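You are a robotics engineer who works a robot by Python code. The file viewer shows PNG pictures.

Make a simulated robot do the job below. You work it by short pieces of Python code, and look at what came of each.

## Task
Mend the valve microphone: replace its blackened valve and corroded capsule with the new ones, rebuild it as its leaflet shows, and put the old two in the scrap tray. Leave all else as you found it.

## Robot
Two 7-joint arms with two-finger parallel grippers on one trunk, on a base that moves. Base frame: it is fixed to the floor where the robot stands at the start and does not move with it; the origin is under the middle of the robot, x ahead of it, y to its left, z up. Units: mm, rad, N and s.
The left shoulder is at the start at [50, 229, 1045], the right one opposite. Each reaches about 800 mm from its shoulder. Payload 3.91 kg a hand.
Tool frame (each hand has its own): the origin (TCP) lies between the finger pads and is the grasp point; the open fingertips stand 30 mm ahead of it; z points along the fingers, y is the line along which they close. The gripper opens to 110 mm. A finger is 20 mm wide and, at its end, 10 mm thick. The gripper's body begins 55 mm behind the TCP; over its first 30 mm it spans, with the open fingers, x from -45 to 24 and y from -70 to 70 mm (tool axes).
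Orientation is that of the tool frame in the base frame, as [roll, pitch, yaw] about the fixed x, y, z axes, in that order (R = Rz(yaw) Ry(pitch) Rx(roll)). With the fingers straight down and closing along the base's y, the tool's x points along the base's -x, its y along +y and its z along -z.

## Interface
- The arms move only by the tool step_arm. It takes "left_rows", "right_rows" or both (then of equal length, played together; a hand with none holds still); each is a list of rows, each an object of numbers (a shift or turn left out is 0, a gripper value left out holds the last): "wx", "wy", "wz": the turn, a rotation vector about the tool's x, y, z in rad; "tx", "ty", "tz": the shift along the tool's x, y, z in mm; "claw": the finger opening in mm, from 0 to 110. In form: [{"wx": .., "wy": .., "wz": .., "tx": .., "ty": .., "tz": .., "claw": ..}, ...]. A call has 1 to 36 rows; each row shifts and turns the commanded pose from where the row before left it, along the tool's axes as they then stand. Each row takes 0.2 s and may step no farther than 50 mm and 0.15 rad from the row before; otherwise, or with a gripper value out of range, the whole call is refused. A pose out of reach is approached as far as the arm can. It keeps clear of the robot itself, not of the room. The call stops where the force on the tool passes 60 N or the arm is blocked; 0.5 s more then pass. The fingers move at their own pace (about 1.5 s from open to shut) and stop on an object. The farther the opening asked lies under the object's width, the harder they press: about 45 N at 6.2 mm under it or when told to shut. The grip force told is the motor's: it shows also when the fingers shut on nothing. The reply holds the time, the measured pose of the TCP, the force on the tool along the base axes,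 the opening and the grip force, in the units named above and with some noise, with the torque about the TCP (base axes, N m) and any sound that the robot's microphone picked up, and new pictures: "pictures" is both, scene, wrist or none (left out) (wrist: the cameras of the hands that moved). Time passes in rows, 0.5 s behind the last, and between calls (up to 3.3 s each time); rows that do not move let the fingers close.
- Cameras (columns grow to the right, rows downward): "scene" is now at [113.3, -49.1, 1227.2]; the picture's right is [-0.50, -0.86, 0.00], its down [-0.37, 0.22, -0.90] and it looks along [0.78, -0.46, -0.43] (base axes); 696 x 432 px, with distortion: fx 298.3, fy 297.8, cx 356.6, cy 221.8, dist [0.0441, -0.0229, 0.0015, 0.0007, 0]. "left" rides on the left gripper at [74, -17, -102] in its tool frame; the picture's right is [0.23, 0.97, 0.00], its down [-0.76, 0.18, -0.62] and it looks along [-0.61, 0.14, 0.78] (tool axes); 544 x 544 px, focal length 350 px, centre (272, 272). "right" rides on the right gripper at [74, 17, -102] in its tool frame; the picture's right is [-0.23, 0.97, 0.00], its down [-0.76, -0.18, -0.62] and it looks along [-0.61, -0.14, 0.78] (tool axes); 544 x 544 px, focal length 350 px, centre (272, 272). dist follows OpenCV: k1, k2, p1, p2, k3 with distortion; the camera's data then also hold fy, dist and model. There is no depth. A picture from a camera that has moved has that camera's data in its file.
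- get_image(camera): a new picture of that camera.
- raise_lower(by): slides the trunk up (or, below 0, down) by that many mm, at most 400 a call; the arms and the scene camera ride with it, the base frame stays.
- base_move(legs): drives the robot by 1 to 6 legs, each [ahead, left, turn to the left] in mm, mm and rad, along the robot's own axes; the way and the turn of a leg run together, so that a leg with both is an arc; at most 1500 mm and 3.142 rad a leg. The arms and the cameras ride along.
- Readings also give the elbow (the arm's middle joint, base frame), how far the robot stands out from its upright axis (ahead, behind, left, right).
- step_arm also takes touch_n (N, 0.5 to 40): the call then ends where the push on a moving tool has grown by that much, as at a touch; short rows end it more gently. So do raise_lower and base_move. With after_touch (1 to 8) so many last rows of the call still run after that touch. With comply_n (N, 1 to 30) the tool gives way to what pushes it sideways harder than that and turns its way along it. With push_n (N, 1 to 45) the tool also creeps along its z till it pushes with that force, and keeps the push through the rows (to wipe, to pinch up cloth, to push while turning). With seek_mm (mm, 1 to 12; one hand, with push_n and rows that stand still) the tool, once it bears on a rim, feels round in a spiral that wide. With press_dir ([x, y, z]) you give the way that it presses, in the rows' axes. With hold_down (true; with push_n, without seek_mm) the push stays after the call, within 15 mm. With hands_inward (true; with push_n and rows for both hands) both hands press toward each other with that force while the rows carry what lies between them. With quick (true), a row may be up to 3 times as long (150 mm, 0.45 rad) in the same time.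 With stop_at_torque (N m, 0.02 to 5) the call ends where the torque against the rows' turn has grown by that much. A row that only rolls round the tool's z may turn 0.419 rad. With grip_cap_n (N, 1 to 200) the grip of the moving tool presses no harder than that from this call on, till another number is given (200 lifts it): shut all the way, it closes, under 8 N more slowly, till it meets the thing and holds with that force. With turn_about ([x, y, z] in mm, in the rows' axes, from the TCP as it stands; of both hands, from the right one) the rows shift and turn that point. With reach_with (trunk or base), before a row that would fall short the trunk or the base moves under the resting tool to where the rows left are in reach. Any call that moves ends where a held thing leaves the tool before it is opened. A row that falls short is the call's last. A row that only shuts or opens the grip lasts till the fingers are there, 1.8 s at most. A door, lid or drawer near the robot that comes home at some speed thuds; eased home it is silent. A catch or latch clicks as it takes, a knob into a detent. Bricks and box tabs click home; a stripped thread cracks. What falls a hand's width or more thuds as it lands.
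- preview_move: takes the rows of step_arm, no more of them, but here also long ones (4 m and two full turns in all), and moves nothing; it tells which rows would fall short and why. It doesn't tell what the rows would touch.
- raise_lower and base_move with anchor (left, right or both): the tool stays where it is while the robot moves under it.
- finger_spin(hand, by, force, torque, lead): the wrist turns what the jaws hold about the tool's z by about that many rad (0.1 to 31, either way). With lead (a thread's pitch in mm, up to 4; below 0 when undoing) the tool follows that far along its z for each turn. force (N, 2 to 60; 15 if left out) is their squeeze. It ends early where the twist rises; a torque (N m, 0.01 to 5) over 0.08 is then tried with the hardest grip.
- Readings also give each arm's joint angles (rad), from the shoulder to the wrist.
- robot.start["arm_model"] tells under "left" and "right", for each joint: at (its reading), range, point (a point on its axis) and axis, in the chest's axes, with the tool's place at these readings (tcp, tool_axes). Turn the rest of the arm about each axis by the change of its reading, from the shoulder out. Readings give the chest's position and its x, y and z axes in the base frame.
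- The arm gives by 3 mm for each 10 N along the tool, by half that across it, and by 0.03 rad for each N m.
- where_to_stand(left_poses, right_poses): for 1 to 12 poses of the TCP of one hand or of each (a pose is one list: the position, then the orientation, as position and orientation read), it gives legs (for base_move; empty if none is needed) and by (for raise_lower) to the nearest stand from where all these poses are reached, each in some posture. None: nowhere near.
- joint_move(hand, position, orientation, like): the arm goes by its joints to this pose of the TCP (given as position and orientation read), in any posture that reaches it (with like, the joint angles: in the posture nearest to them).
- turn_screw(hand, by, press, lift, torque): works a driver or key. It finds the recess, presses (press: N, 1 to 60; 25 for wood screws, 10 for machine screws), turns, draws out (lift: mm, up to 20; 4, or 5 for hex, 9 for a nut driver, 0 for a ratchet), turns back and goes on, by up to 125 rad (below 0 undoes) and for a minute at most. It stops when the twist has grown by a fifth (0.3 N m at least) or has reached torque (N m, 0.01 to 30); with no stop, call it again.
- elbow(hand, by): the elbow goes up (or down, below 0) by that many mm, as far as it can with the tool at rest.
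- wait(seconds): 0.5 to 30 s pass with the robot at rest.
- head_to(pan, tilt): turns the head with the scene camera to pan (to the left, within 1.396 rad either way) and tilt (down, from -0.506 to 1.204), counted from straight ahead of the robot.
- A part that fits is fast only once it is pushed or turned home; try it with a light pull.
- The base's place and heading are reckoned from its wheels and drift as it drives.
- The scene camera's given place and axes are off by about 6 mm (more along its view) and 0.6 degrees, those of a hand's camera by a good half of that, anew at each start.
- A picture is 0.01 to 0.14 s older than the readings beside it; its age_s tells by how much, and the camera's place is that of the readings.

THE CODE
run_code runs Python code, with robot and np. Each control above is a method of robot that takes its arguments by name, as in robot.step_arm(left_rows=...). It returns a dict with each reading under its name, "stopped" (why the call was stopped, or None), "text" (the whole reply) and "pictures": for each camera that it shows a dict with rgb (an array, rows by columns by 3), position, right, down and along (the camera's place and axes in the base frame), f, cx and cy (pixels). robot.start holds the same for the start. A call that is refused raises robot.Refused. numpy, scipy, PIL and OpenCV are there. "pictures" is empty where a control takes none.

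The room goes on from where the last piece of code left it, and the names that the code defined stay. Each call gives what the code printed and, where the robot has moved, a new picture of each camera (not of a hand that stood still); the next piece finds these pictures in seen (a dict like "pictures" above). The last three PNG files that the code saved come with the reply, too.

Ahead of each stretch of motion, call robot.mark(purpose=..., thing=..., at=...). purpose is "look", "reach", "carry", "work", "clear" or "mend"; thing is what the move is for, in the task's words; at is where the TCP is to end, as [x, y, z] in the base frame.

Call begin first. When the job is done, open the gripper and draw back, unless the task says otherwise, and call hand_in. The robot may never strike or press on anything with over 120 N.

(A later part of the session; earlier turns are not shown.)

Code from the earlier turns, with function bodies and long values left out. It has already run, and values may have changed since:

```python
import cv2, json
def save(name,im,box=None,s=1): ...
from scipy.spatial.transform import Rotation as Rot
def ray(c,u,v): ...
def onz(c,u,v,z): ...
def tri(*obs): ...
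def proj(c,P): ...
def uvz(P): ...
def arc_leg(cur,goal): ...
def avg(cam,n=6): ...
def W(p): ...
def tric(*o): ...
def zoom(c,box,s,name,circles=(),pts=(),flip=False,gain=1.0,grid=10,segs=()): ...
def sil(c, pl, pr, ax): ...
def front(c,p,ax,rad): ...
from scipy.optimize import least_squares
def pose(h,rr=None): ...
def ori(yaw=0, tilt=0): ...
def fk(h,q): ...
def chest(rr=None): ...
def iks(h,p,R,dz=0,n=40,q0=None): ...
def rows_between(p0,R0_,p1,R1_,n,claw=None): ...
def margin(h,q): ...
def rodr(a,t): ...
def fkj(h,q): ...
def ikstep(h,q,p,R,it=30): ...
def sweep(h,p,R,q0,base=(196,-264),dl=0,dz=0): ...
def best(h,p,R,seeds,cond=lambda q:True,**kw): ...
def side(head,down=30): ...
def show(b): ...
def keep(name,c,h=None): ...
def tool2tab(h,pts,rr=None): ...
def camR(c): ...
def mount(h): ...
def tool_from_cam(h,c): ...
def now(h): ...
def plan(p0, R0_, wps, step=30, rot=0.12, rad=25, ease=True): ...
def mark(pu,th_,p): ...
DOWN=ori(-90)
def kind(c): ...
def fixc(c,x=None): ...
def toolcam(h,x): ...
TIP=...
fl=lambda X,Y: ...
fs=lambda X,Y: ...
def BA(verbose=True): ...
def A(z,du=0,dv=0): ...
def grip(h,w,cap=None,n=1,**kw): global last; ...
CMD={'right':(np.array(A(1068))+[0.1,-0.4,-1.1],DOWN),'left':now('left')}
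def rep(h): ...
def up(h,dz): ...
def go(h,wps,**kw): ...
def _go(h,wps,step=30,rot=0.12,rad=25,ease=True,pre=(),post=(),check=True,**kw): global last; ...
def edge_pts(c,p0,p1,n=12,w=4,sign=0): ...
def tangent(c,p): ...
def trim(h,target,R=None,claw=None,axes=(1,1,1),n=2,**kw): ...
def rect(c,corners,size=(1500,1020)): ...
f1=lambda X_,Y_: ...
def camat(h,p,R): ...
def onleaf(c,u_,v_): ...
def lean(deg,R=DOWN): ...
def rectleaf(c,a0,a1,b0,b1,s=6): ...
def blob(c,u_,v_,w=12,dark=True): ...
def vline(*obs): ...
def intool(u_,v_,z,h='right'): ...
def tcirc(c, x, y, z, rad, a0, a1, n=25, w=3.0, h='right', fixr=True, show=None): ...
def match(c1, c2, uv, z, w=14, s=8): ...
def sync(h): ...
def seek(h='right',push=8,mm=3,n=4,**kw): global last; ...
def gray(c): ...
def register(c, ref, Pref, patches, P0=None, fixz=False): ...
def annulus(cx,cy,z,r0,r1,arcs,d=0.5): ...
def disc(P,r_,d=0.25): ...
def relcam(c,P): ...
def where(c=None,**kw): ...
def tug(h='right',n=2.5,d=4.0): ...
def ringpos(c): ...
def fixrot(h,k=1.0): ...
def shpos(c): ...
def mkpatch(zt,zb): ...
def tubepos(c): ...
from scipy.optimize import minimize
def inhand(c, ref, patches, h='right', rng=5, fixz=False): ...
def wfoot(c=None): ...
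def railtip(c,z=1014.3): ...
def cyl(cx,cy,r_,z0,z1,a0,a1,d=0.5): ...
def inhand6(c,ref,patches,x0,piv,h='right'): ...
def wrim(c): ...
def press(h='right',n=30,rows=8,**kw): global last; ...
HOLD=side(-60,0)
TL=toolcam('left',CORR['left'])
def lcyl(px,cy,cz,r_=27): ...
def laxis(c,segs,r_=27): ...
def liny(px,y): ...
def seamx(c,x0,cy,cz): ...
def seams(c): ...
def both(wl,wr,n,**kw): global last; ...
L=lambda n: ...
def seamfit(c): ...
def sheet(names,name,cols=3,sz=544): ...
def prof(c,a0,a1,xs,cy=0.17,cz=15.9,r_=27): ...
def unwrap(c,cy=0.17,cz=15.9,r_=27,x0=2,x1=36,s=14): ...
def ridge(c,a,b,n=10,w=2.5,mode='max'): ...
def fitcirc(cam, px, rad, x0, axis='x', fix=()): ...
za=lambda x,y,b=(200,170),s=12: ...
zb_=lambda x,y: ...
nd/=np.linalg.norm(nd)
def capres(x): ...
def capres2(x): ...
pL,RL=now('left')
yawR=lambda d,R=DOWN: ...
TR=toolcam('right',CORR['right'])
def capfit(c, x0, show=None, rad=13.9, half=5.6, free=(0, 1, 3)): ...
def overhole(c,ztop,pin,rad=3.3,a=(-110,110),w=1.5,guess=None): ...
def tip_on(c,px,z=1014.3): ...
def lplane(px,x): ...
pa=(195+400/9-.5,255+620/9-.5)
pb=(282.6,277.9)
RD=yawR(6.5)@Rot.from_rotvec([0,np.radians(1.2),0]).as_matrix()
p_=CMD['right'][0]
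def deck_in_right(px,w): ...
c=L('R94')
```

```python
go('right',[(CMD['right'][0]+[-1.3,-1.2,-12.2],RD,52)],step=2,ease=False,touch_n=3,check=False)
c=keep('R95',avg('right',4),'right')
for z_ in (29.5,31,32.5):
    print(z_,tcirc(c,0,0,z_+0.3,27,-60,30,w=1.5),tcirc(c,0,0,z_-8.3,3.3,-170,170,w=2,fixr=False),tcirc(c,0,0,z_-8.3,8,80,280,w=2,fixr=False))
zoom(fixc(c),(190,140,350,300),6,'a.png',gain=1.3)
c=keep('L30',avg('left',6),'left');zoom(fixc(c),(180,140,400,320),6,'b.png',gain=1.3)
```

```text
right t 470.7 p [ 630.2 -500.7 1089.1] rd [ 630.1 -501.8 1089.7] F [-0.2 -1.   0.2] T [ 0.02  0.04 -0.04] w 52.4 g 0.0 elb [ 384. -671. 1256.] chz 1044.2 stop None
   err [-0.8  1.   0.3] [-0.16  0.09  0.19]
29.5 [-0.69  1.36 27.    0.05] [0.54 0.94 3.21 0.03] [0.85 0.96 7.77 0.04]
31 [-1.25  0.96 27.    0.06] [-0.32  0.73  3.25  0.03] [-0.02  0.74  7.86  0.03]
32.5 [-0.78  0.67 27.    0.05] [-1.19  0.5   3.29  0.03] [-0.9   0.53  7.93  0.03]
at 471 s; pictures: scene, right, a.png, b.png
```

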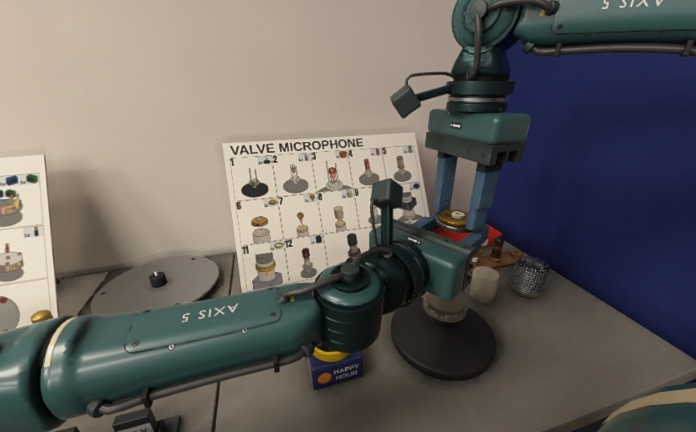

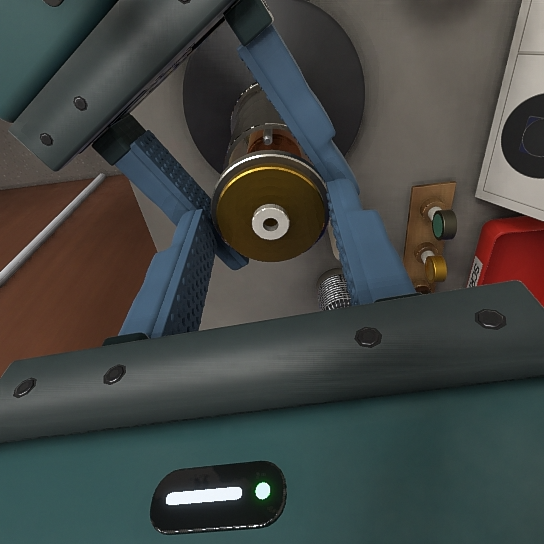

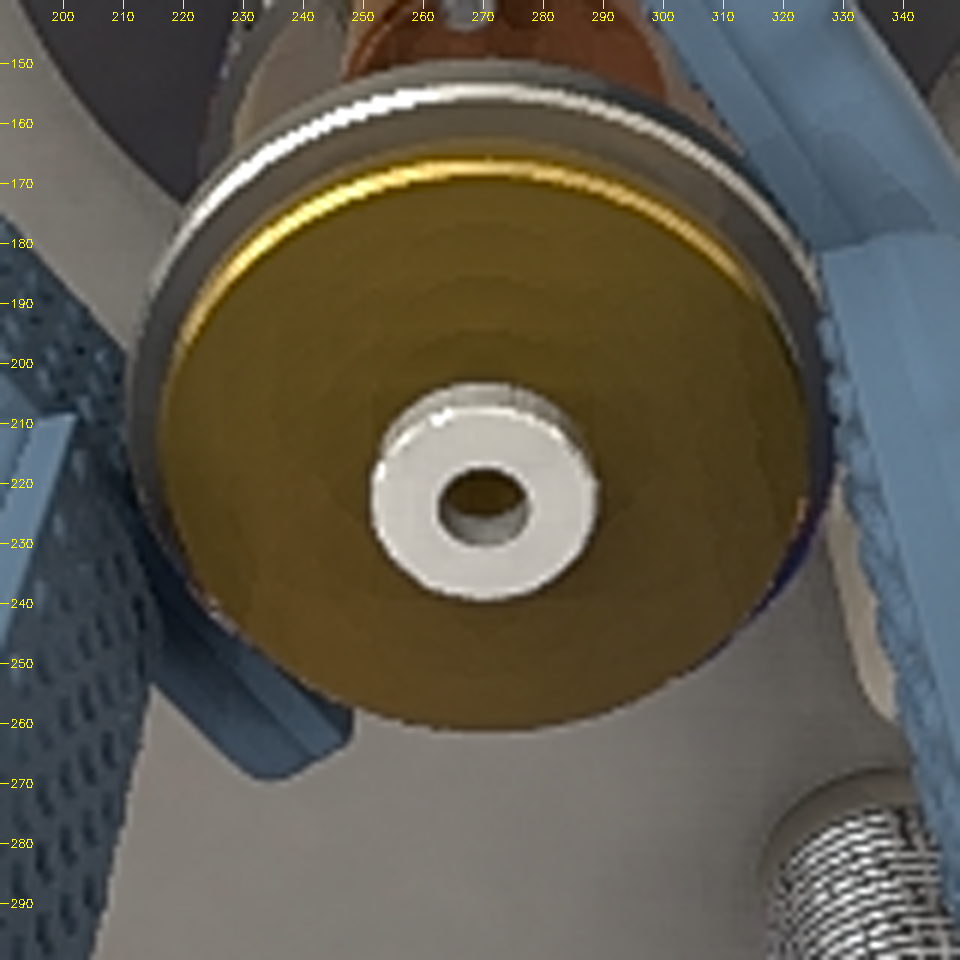

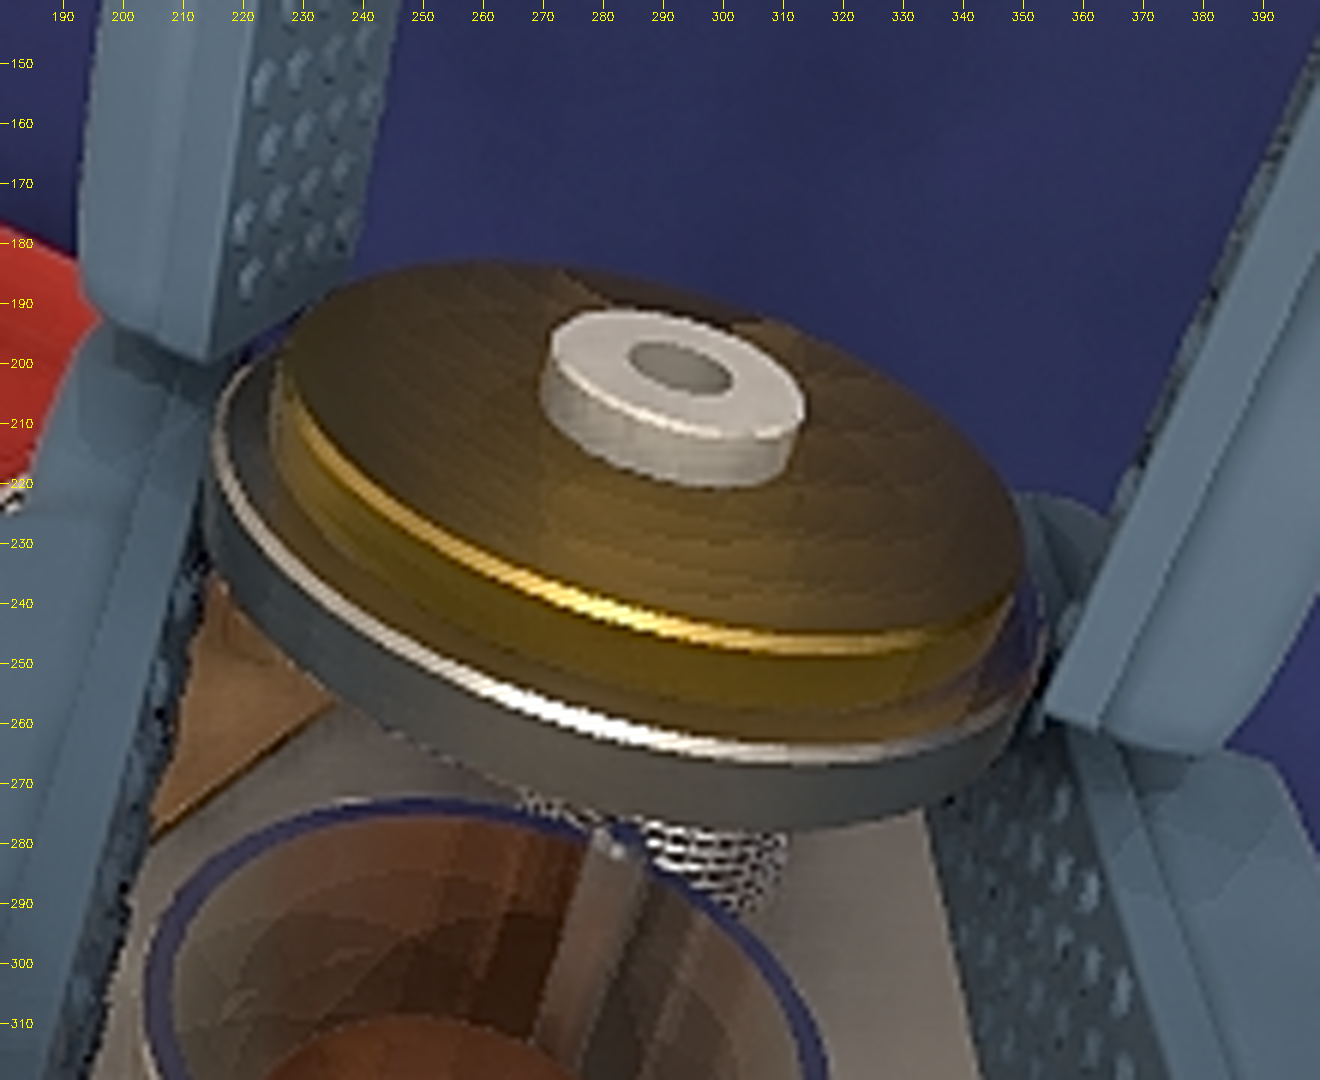

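```python
go('right',[(CMD['right'][0]+[0.2,-0.3,-0.8],RD,49),(CMD['right'][0]+[0.2,-0.3,-5.5],RD,49)],step=0.5,rad=0.2,ease=False,touch_n=1.5,check=False)
rep('left')
c=keep('R96',avg('right',4),'right')
for z_ in (29,30,31):
    print(z_,tcirc(c,0,0,z_-8.3,3.3,-170,170,w=2,fixr=False),tcirc(c,0,0,z_-8.3,8,80,280,w=2,fixr=False))
c=keep('L31',avg('left',6),'left');zoom(fixc(c),(180,160,400,320),6,'b.png',gain=1.3)
```

```text
right t 472.5 p [ 632.  -503.1 1086.6] rd [ 632.8 -501.7 1086.5] F [ 0.9  0.1 -0.2] T [ 0.02 -0.03  0.  ] w 49.0 g 0.0 elb [ 384. -676. 1254.] chz 1044.2 stop stopped in row 6 (right hand): the force on the tool changed by as much as was asked; the commanded pose now lies on the row's line, as far along as the tool got
   > stopped in row 6 (right hand): the force on the tool changed by as much as was asked; the commanded pose now lies on the row's line, as far along as the tool got
left t 472.5 p [ 624.7 -491.7 1043.2] rd [ 626.2 -490.6 1042.7] F [-0.7 -0.2 -1.5] T [-0.    0.04  0.04] w 52.2 g 44.4 elb [ 500.  -28. 1046.] chz 1044.2 stop stopped in row 6 (right hand): the force on the tool changed by as much as was asked; the commanded pose now lies on the row's line, as far along as the tool got
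   > stopped in row 6 (right hand): the force on the tool changed by as much as was asked; the commanded pose now lies on the row's line, as far along as the tool got
29 [0.18 0.14 3.26 0.03] [0.45 0.2  7.77 0.05]
30 [-0.41 -0.02  3.28  0.03] [-0.17  0.04  7.81  0.05]
31 [-1.   -0.15  3.31  0.03] [-0.72 -0.12  7.89  0.04]
at 472 s; pictures: scene, right, b.png
```

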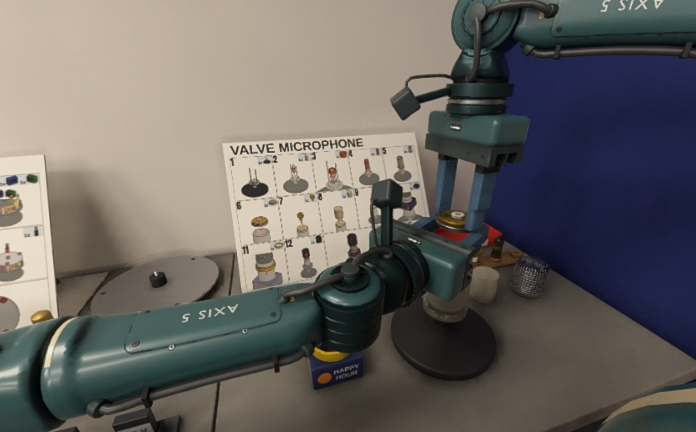

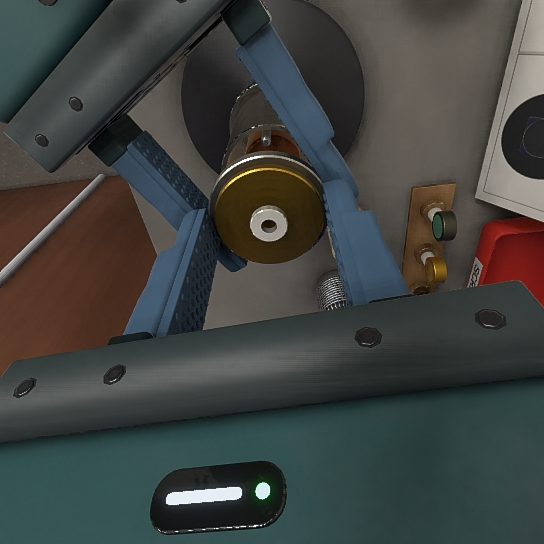

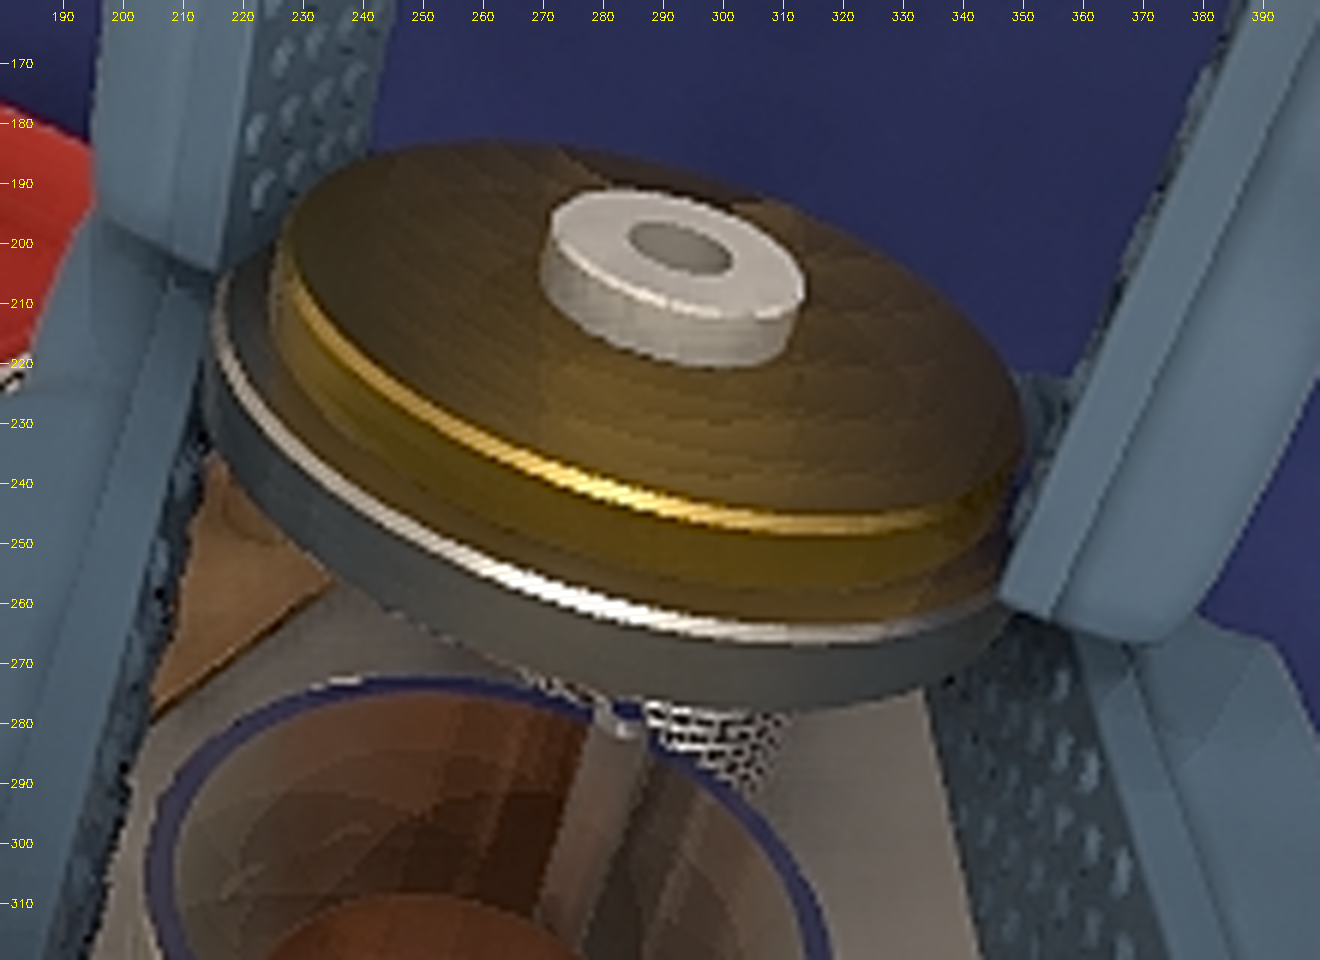

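```python
grip('right',38,cap=35,n=2)
rep('left')
c=keep('R97',avg('right',4),'right')
print(tcirc(c,0,0,22.2,3.3,-170,170,w=2,fixr=False),tcirc(c,0,0,22.2,8,80,280,w=2,fixr=False))
print(np.degrees(np.arctan2(now('right')[1][1,1],now('right')[1][0,1])))
c=keep('L32',avg('left',6),'left');zoom(fixc(c),(180,160,400,320),6,'b.png',gain=1.3)
```

```text
right t 473.2 p [ 631.7 -502.3 1087.6] rd [ 632.2 -501.9 1086.5] F [ 1.3  2.  -0.3] T [ 0.06 -0.   -0.01] w 46.5 g 30.6 elb [ 384. -677. 1255.] chz 1044.2 stop None
left t 473.2 p [ 624.4 -491.2 1042.5] rd [ 624.7 -492.1 1043.8] F [-2.1 -0.  -0.7] T [ 0.03 -0.06  0.01] w 52.2 g 45.6 elb [ 499.  -27. 1042.] chz 1044.2 stop None
[-0.69 -0.29  3.28  0.03] [-0.28 -0.24  7.95  0.04]
6.7270509989785525
at 473 s; pictures: scene, left, b.png
```

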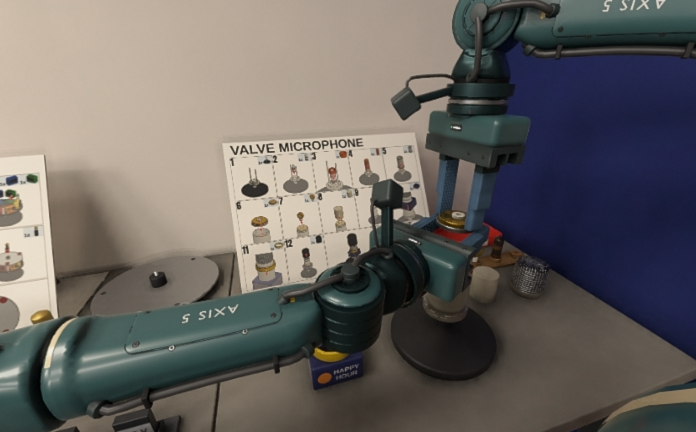

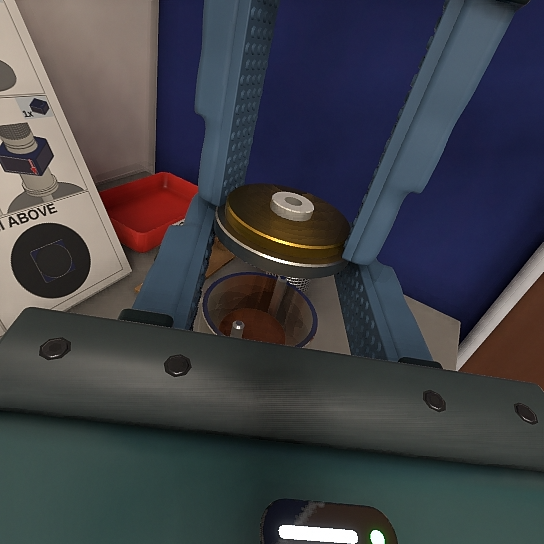

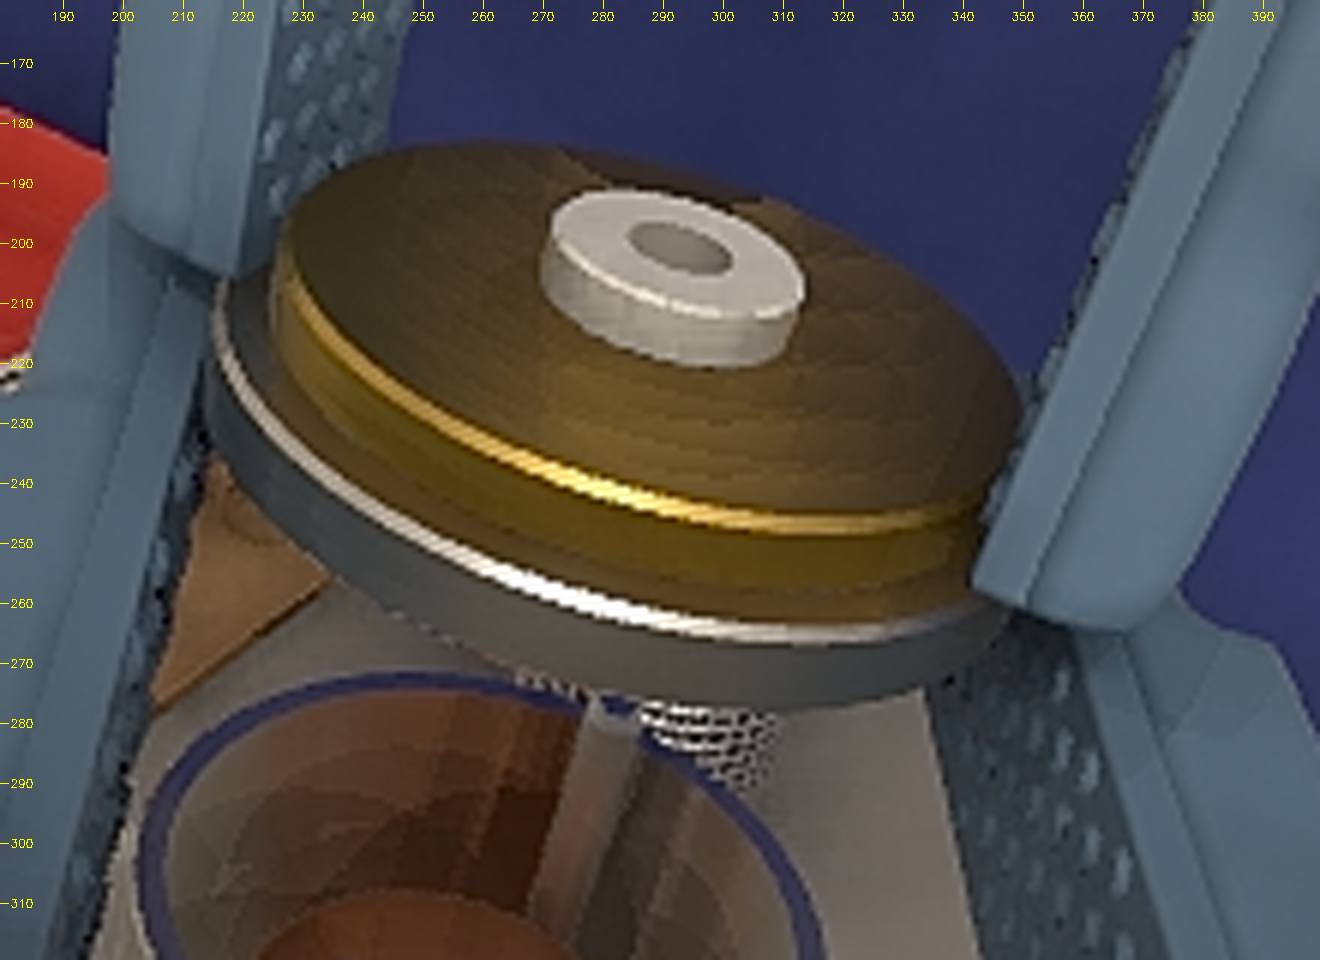

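```python
mark('clear','capsule deck',(600,-449,992))
grip('left',70)
pL=CMD['left'][0]
go('left',[(pL-45*HOLD[:,2]+[0,0,-8],HOLD,76),((598,-446,992),HOLD,86)],step=25,rad=20)
c=keep('R98',avg('right',4),'right')
print(tcirc(c,0,0,22.2,3.3,-170,170,w=2,fixr=False),tcirc(c,0,0,22.2,8,80,280,w=2,fixr=False))
mark('carry','capsule deck',(632,-502.5,1044.5))
RD0=yawR(0.0)@Rot.from_rotvec([0,np.radians(0.0),0]).as_matrix()
go('right',[((632,-501.8,1056),RD0)],step=8)
c=keep('R99',avg('right',4),'right');zoom(fixc(c),(190,100,350,280),6,'a.png',gain=1.3)
c=keep('L33',avg('left',6),'left');zoom(fixc(c),(220,70,380,200),8,'b.png',gain=1.3)
```

```text
left t 473.8 p [ 626.4 -492.5 1042.1] rd [ 625.8 -491.7 1041.2] F [-0.6 -0.8 -0.3] T [-0.01  0.04  0.02] w 70.5 g 0.0 elb [ 502.  -30. 1046.] chz 1044.2 stop None
left t 475.3 p [ 599.4 -444.8  993.8] rd [ 598.9 -445.3  995.4] F [ 0.2 -1.2 -0.1] T [ 0.03 -0.02  0.  ] w 86.5 g 0.1 elb [ 492.   20. 1013.] chz 1044.2 stop None
   err [1.4 1.2 1.8] [ 0.18 -0.04  0.06]
[-0.68 -0.32  3.27  0.03] [-0.31 -0.24  7.94  0.05]
right t 476.8 p [ 632.5 -502.1 1056.5] rd [ 632.6 -503.2 1056.3] F [-0.5  0.3 -0.2] T [ 0.02 -0.    0.  ] w 46.5 g 30.4 elb [ 388. -676. 1254.] chz 1044.2 stop None
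   err [ 0.5 -0.3  0.5] [-0.09 -0.1   0.2 ]
at 477 s; pictures: scene, right, left, a.png, b.png
```

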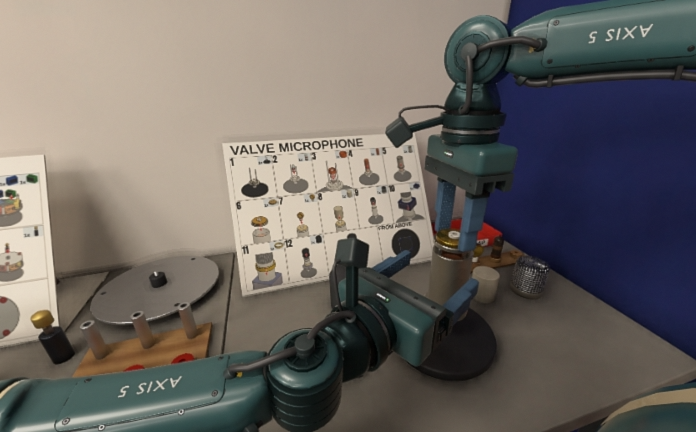

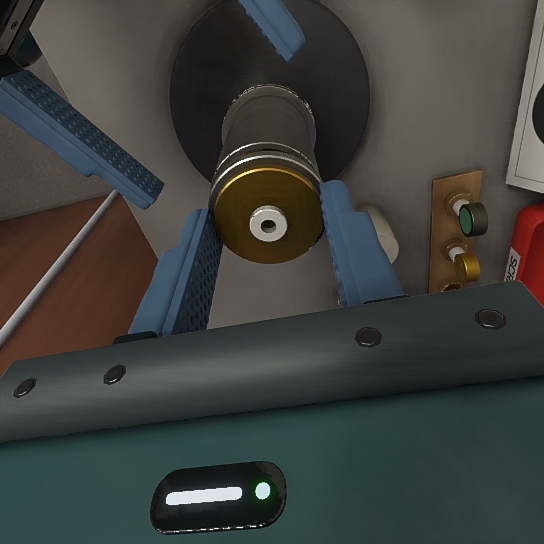

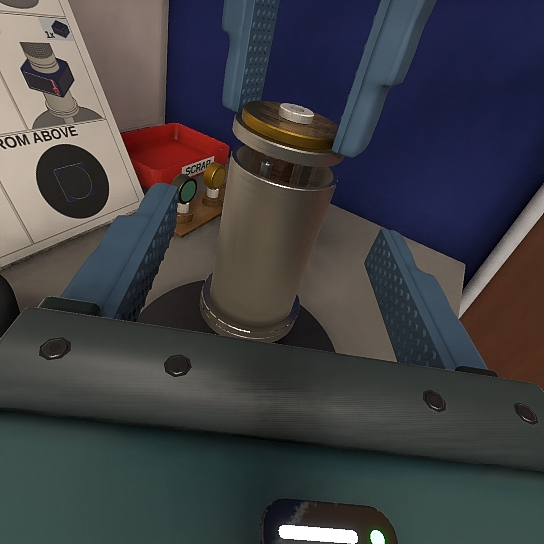

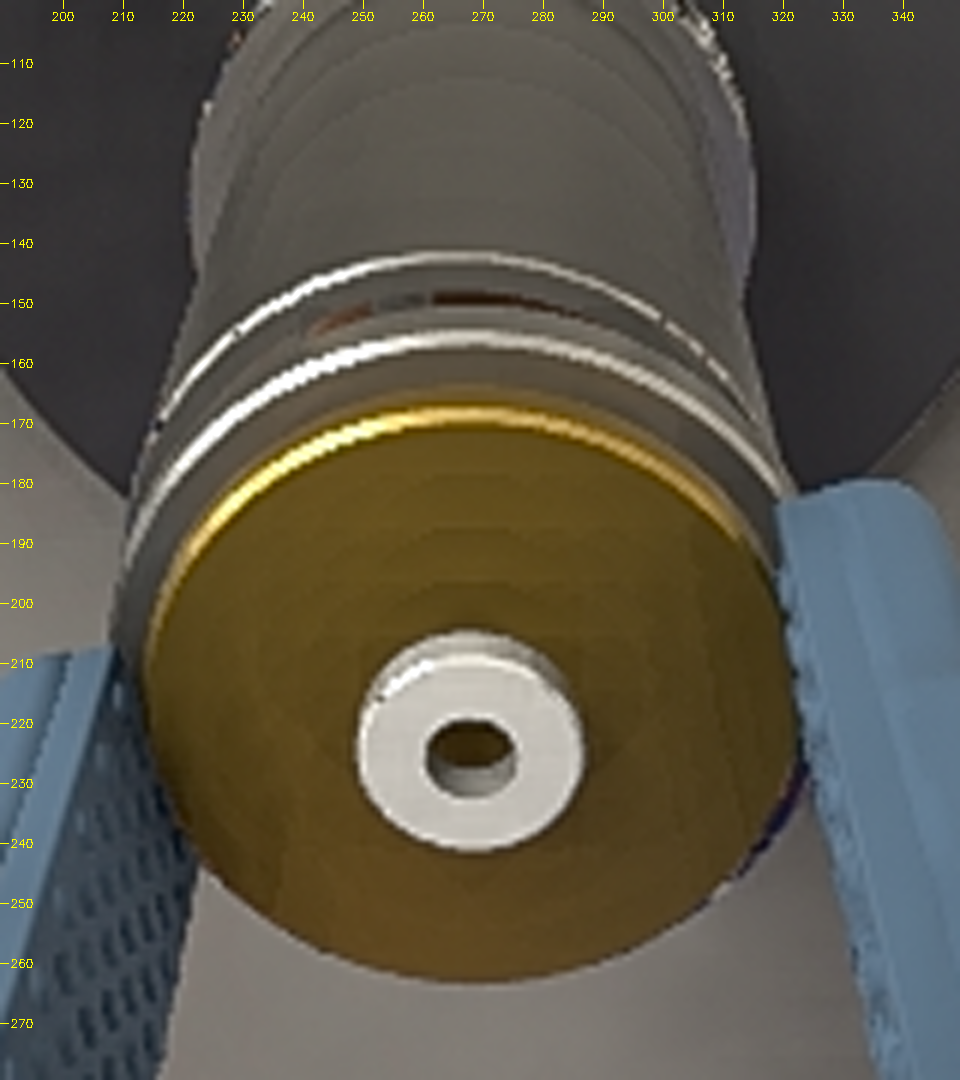

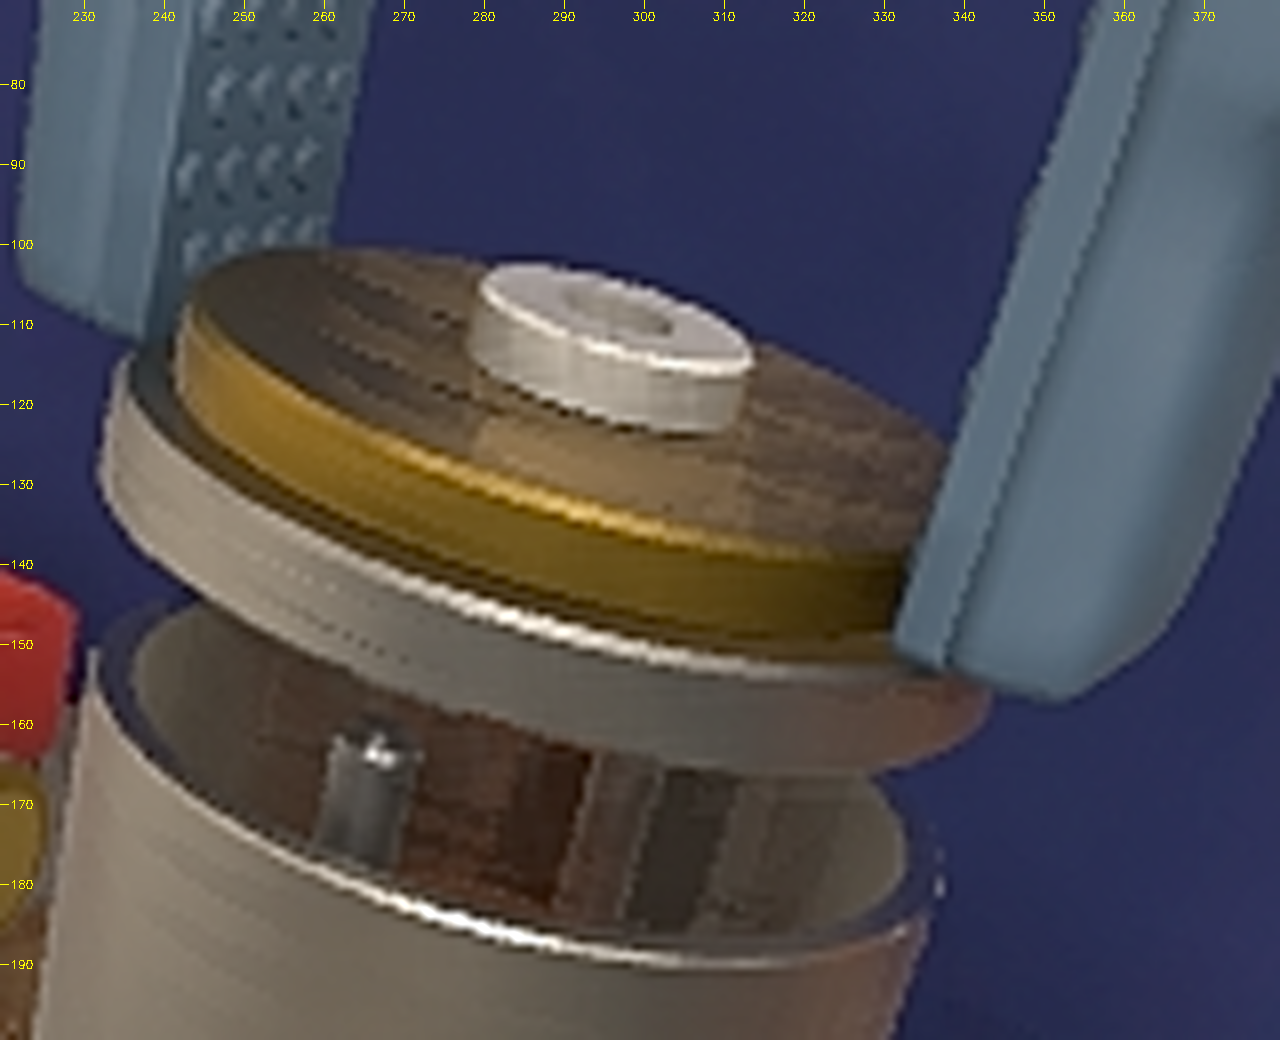

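```python
def ridgecirc(c,cam,x0,rad,a0,a1,axis='x',free=(0,1,2),n=90,pol=1):
    g_=cv2.GaussianBlur(gray(c).astype(np.float32),(0,0),0.6);a_=np.radians(np.linspace(a0,a1,n));x0=np.array(x0,float);free=list(free)
    def pts(x):
        if axis=='x':
            y=rad*np.sin(a_);z=-rad*np.cos(a_);return np.stack([x[0]-np.radians(x[3])*y-np.radians(x[4])*z,x[1]+y,x[2]+z],1)
        xx=rad*np.cos(a_);y=rad*np.sin(a_);return np.stack([x[0]+xx,x[1]+y,x[2]-np.radians(x[3])*xx-np.radians(x[4])*y],1)
    def full(y): x=x0.copy();x[free]=y;return x
    def f(y):
        q=proj(cam,pts(full(y))).astype(np.float32);return -pol*np.log(cv2.remap(g_,q[None,:,0],q[None,:,1],cv2.INTER_CUBIC).clip(5,None)).mean()
    rs=np.random.RandomState(0)
    o_=min((minimize(f,s,method='Nelder-Mead',options=dict(initial_simplex=np.vstack([s,s+0.4*np.eye(len(s))]),xatol=0.01,fatol=1e-6)) for s in [x0[free]+rs.randn(len(free))*0.8 for _ in range(12)]),key=lambda o:o.fun)
    return full(o_.x).round(2),round(-o_.fun,3)
c=L('R99')
print('deck',ridgecirc(c,TR,[-0.5,-0.3,30.9,0,0],26.6,-62,48,'z',(0,1)),'gold',ridgecirc(c,TR,[-0.5,-0.3,26,0,0],23.0,-62,48,'z',(0,1)))
for z_ in(47.5,48.5): print('tube',ridgecirc(c,TR,[0,-0.5,z_,0,0],26.7,-55,48,'z',(0,1)))
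c=L('L33');pL,RL=now('left');g_=RL.T@(np.array([632,-502.5,1008.5])-pL);print(g_)
z8=lambda x,y:(220+x/8-.5,70+y/8-.5)
tb=[z8(*p) for p in[(92,680),(135,752),(210,815),(320,872),(440,914),(560,944),(700,962),(820,958),(905,930),(940,885)]]
dk_=[z8(*p) for p in[(118,385),(150,435),(230,495),(340,555),(480,607),(600,643),(720,667),(820,675)]]
gd_=[z8(*p) for p in[(186,315),(225,355),(310,412),(430,462),(570,508),(700,540),(820,552)]]
t_=fitcirc(TL,tb,26.7,[g_[0],g_[1],g_[2],0,0],fix=(3,4));print('tube',t_,fitcirc(TL,tb,26.7,[g_[0],g_[1],g_[2],0,0]))
print('deck',fitcirc(TL,dk_,26.6,[g_[0]+17,g_[1],g_[2],0,0],fix=(3,4)),fitcirc(TL,dk_,26.6,[g_[0]+17,g_[1],t_[0][2],0,0],fix=(2,)))
# tube against rails in L28
z9=lambda x,y:(195+x/9-.5,255+y/9-.5)
ti=[z9(*p) for p in[(118,450),(150,345),(250,250),(380,200),(510,185),(650,203),(900,310),(1000,410),(1060,560),(1045,680),(970,790),(135,555),(190,660)]]
for r_ in(24,24.5):
    t2=fitcirc(TL,ti,r_,[-35,0,16,0,0],fix=(3,4));a=lplane(pa,t2[0][0]+5.8);b=lplane(pb,t2[0][0]+5.8);print(r_,t2,((a+b)/2).round(2),np.linalg.norm(a-b).round(2))
```

```text
deck (array([-0.37, -0.24, 30.9 ,  0.  ,  0.  ]), np.float64(5.125)) gold (array([ 0.04, -0.28, 26.  ,  0.  ,  0.  ]), np.float64(5.027))
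tube (array([-0.41, -1.35, 47.5 ,  0.  ,  0.  ]), np.float64(4.918))
tube (array([-0.7, -1.5, 48.5,  0. ,  0. ]), np.float64(4.921))
[14.885  0.626 65.548]
tube (array([14.18,  0.04, 67.11,  0.  ,  0.  ]), np.float64(0.077)) (array([13.61,  0.14, 67.58, -0.06,  0.85]), np.float64(0.063))
deck (array([32.85, -0.68, 59.8 ,  0.  , -0.  ]), np.float64(0.126)) (array([30.93, -1.38, 67.11,  0.95, -1.13]), np.float64(0.083))
24 (array([-33.8 ,  -0.06,  12.85,  -0.  ,   0.  ]), np.float64(0.154)) [-28.    -0.67  14.02] 38.78
24.5 (array([-36.1 ,   0.34,  15.21,  -0.  ,   0.  ]), np.float64(0.157)) [-30.3   -0.27  16.53] 39.63
at 477 s; pictures: none, as the robot has not moved
```

```python
p_=CMD['right'][0]+[-0.4,-0.2,-2]
go('right',[(p_,),(p_+[0,0,-11],)],step=1.0,rad=0.3,ease=False,touch_n=2.5,check=False)
c=keep('R100',avg('right',4),'right');zt=(now('right')[0][2]+pose('right')[0][2])/2-1008.4
print('deck',ridgecirc(c,TR,[-0.5,-0.3,30.9,0,0],26.6,-62,48,'z',(0,1)),'tube',ridgecirc(c,TR,[0,-0.5,zt,0,0],26.7,-55,48,'z',(0,1)))
zoom(fixc(c),(190,120,350,280),6,'a.png',gain=1.3)
c=keep('L34',avg('left',6),'left');zoom(fixc(c),(220,90,380,210),8,'b.png',gain=1.3)
```

```text
right t 479.0 p [ 632.2 -502.2 1050.6] rd [ 631.2 -501.5 1051.2] F [0.3 0.8 0.6] T [ 0.01 -0.01  0.01] w 46.5 g 30.8 elb [ 388. -676. 1250.] chz 1044.2 stop stopped in row 9 (right hand): the force on the tool changed by as much as was asked; the commanded pose now lies on the row's line, as far along as the tool got
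   > stopped in row 9 (right hand): the force on the tool changed by as much as was asked; the commanded pose now lies on the row's line, as far along as the tool got
deck (array([-0.33, -0.2 , 30.9 ,  0.  ,  0.  ]), np.float64(5.062)) tube (array([-4.28, -1.91, 42.51,  0.  ,  0.  ]), np.float64(5.059))
at 479 s; pictures: scene, right, left, a.png, b.png
```

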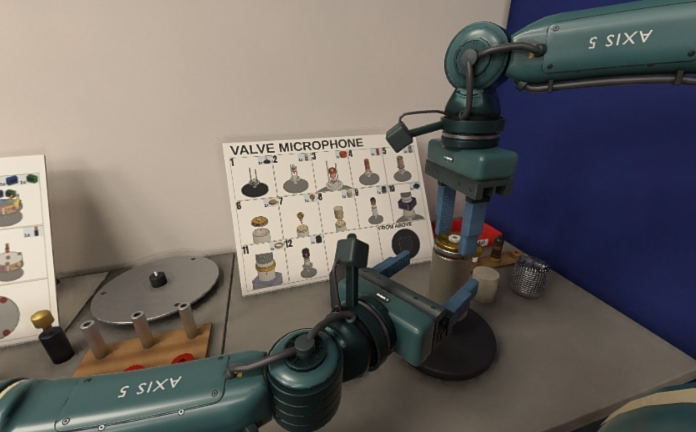

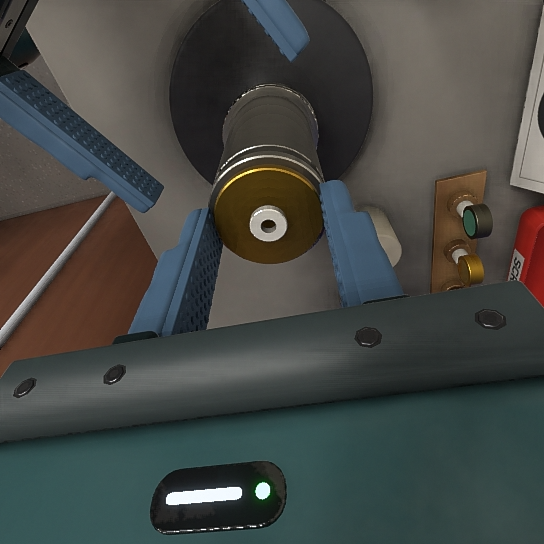

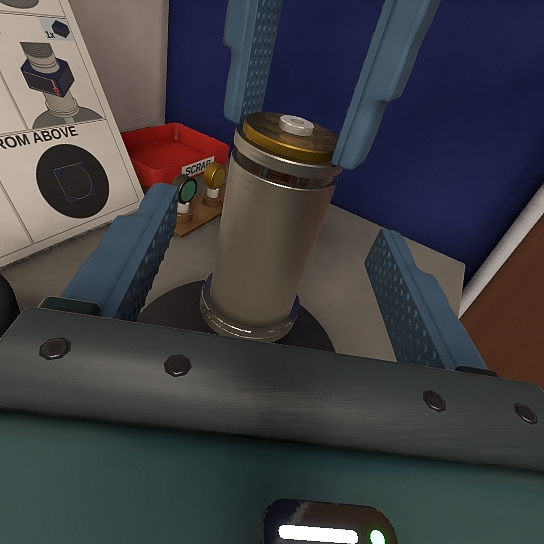

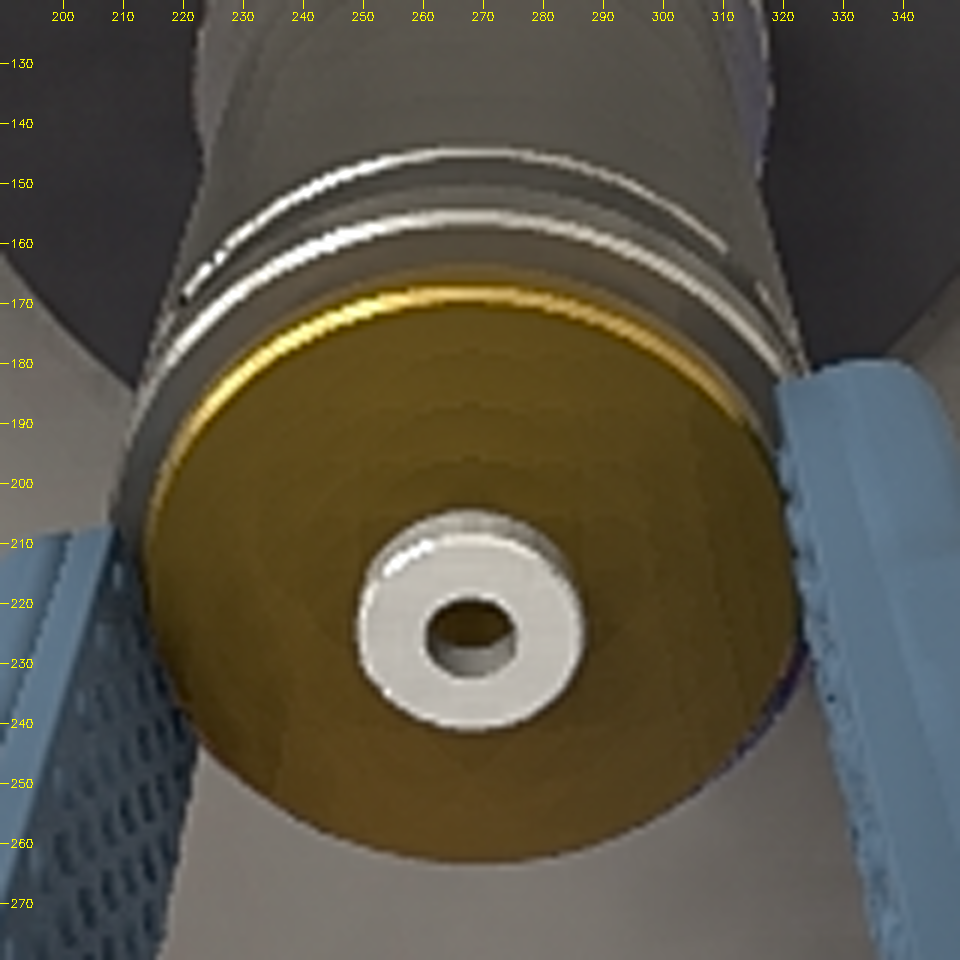

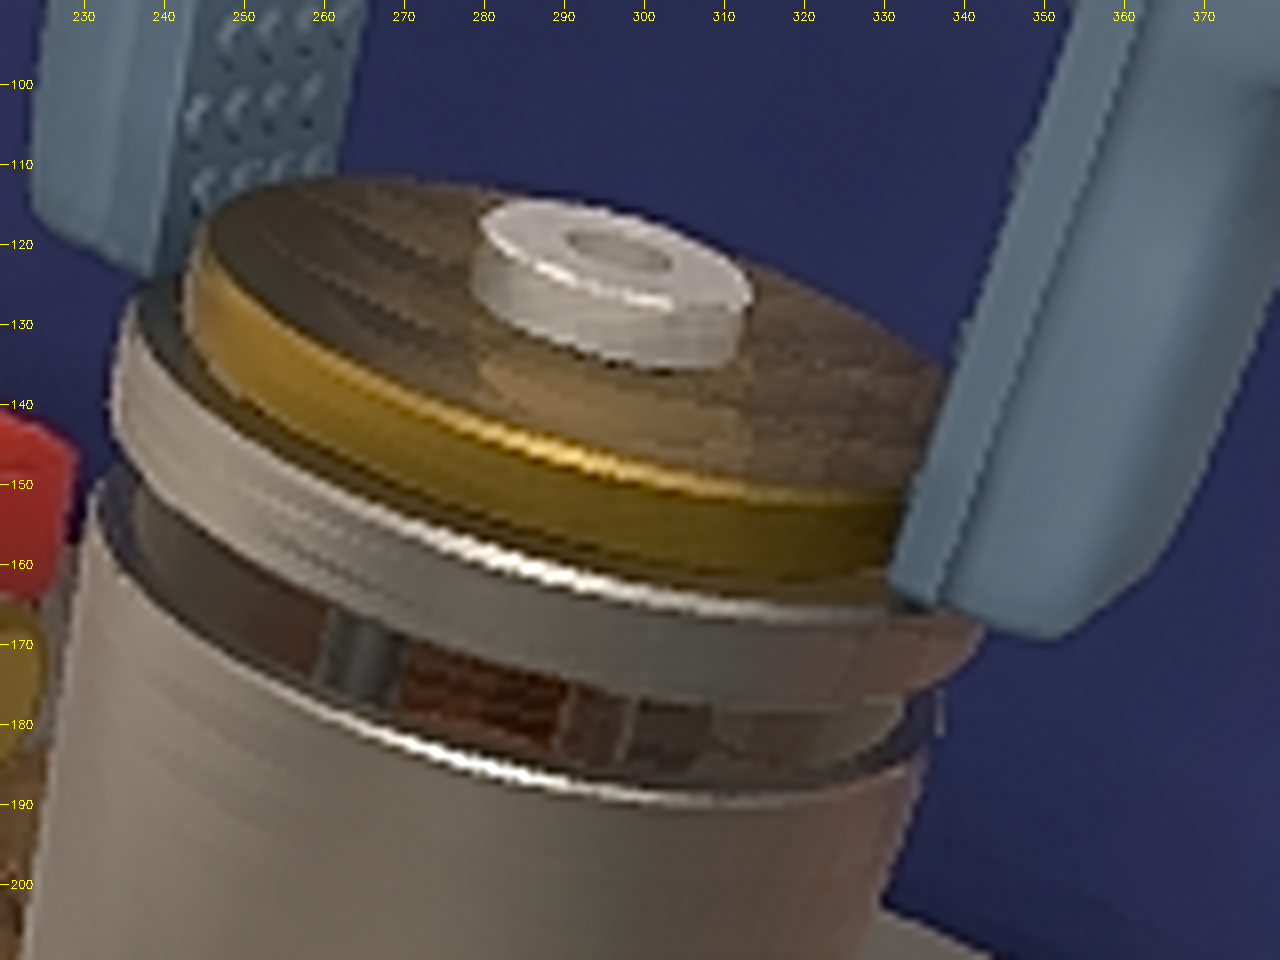

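```python
c=L('R100');print('tube',ridgecirc(c,TR,[1.5,0,42.3,0,0],26.7,-55,48,'z',(1,)),tcirc(c,0,0,42.3,27,-55,45,w=1.0))
mark('work','capsule deck',(632,-502.5,1044.5))
seek(push=18,mm=2)
c=keep('R101',avg('right',4),'right');zoom(fixc(c),(190,120,350,280),6,'a.png',gain=1.3)
c=keep('L35',avg('left',6),'left');zoom(fixc(c),(220,90,380,210),8,'b.png',gain=1.3)
```

```text
tube (array([ 1.5 ,  3.63, 42.3 ,  0.  ,  0.  ]), np.float64(4.273)) [-0.82  0.14 27.    0.06]
right t 481.4 p [ 632.  -501.7 1046.5] rd [ 632.2 -501.7 1045.3] F [-1.9  0.9  2.9] T [-0.01 -0.01  0.01] w 46.3 g 30.9 elb [ 390. -677. 1250.] chz 1044.0 stop stopped in row 4 (right hand): it sank and bears again, or is held from two sides; the commanded pose is now the measured one
   > the right tool went since the first touch: [0.8, 0.5, -4.9]
   > heard: snap
   > stopped in row 4 (right hand): it sank and bears again, or is held from two sides; the commanded pose is now the measured one
   rot err [-0.13  0.09  0.21]
at 481 s; pictures: scene, right, left, a.png, b.png
```

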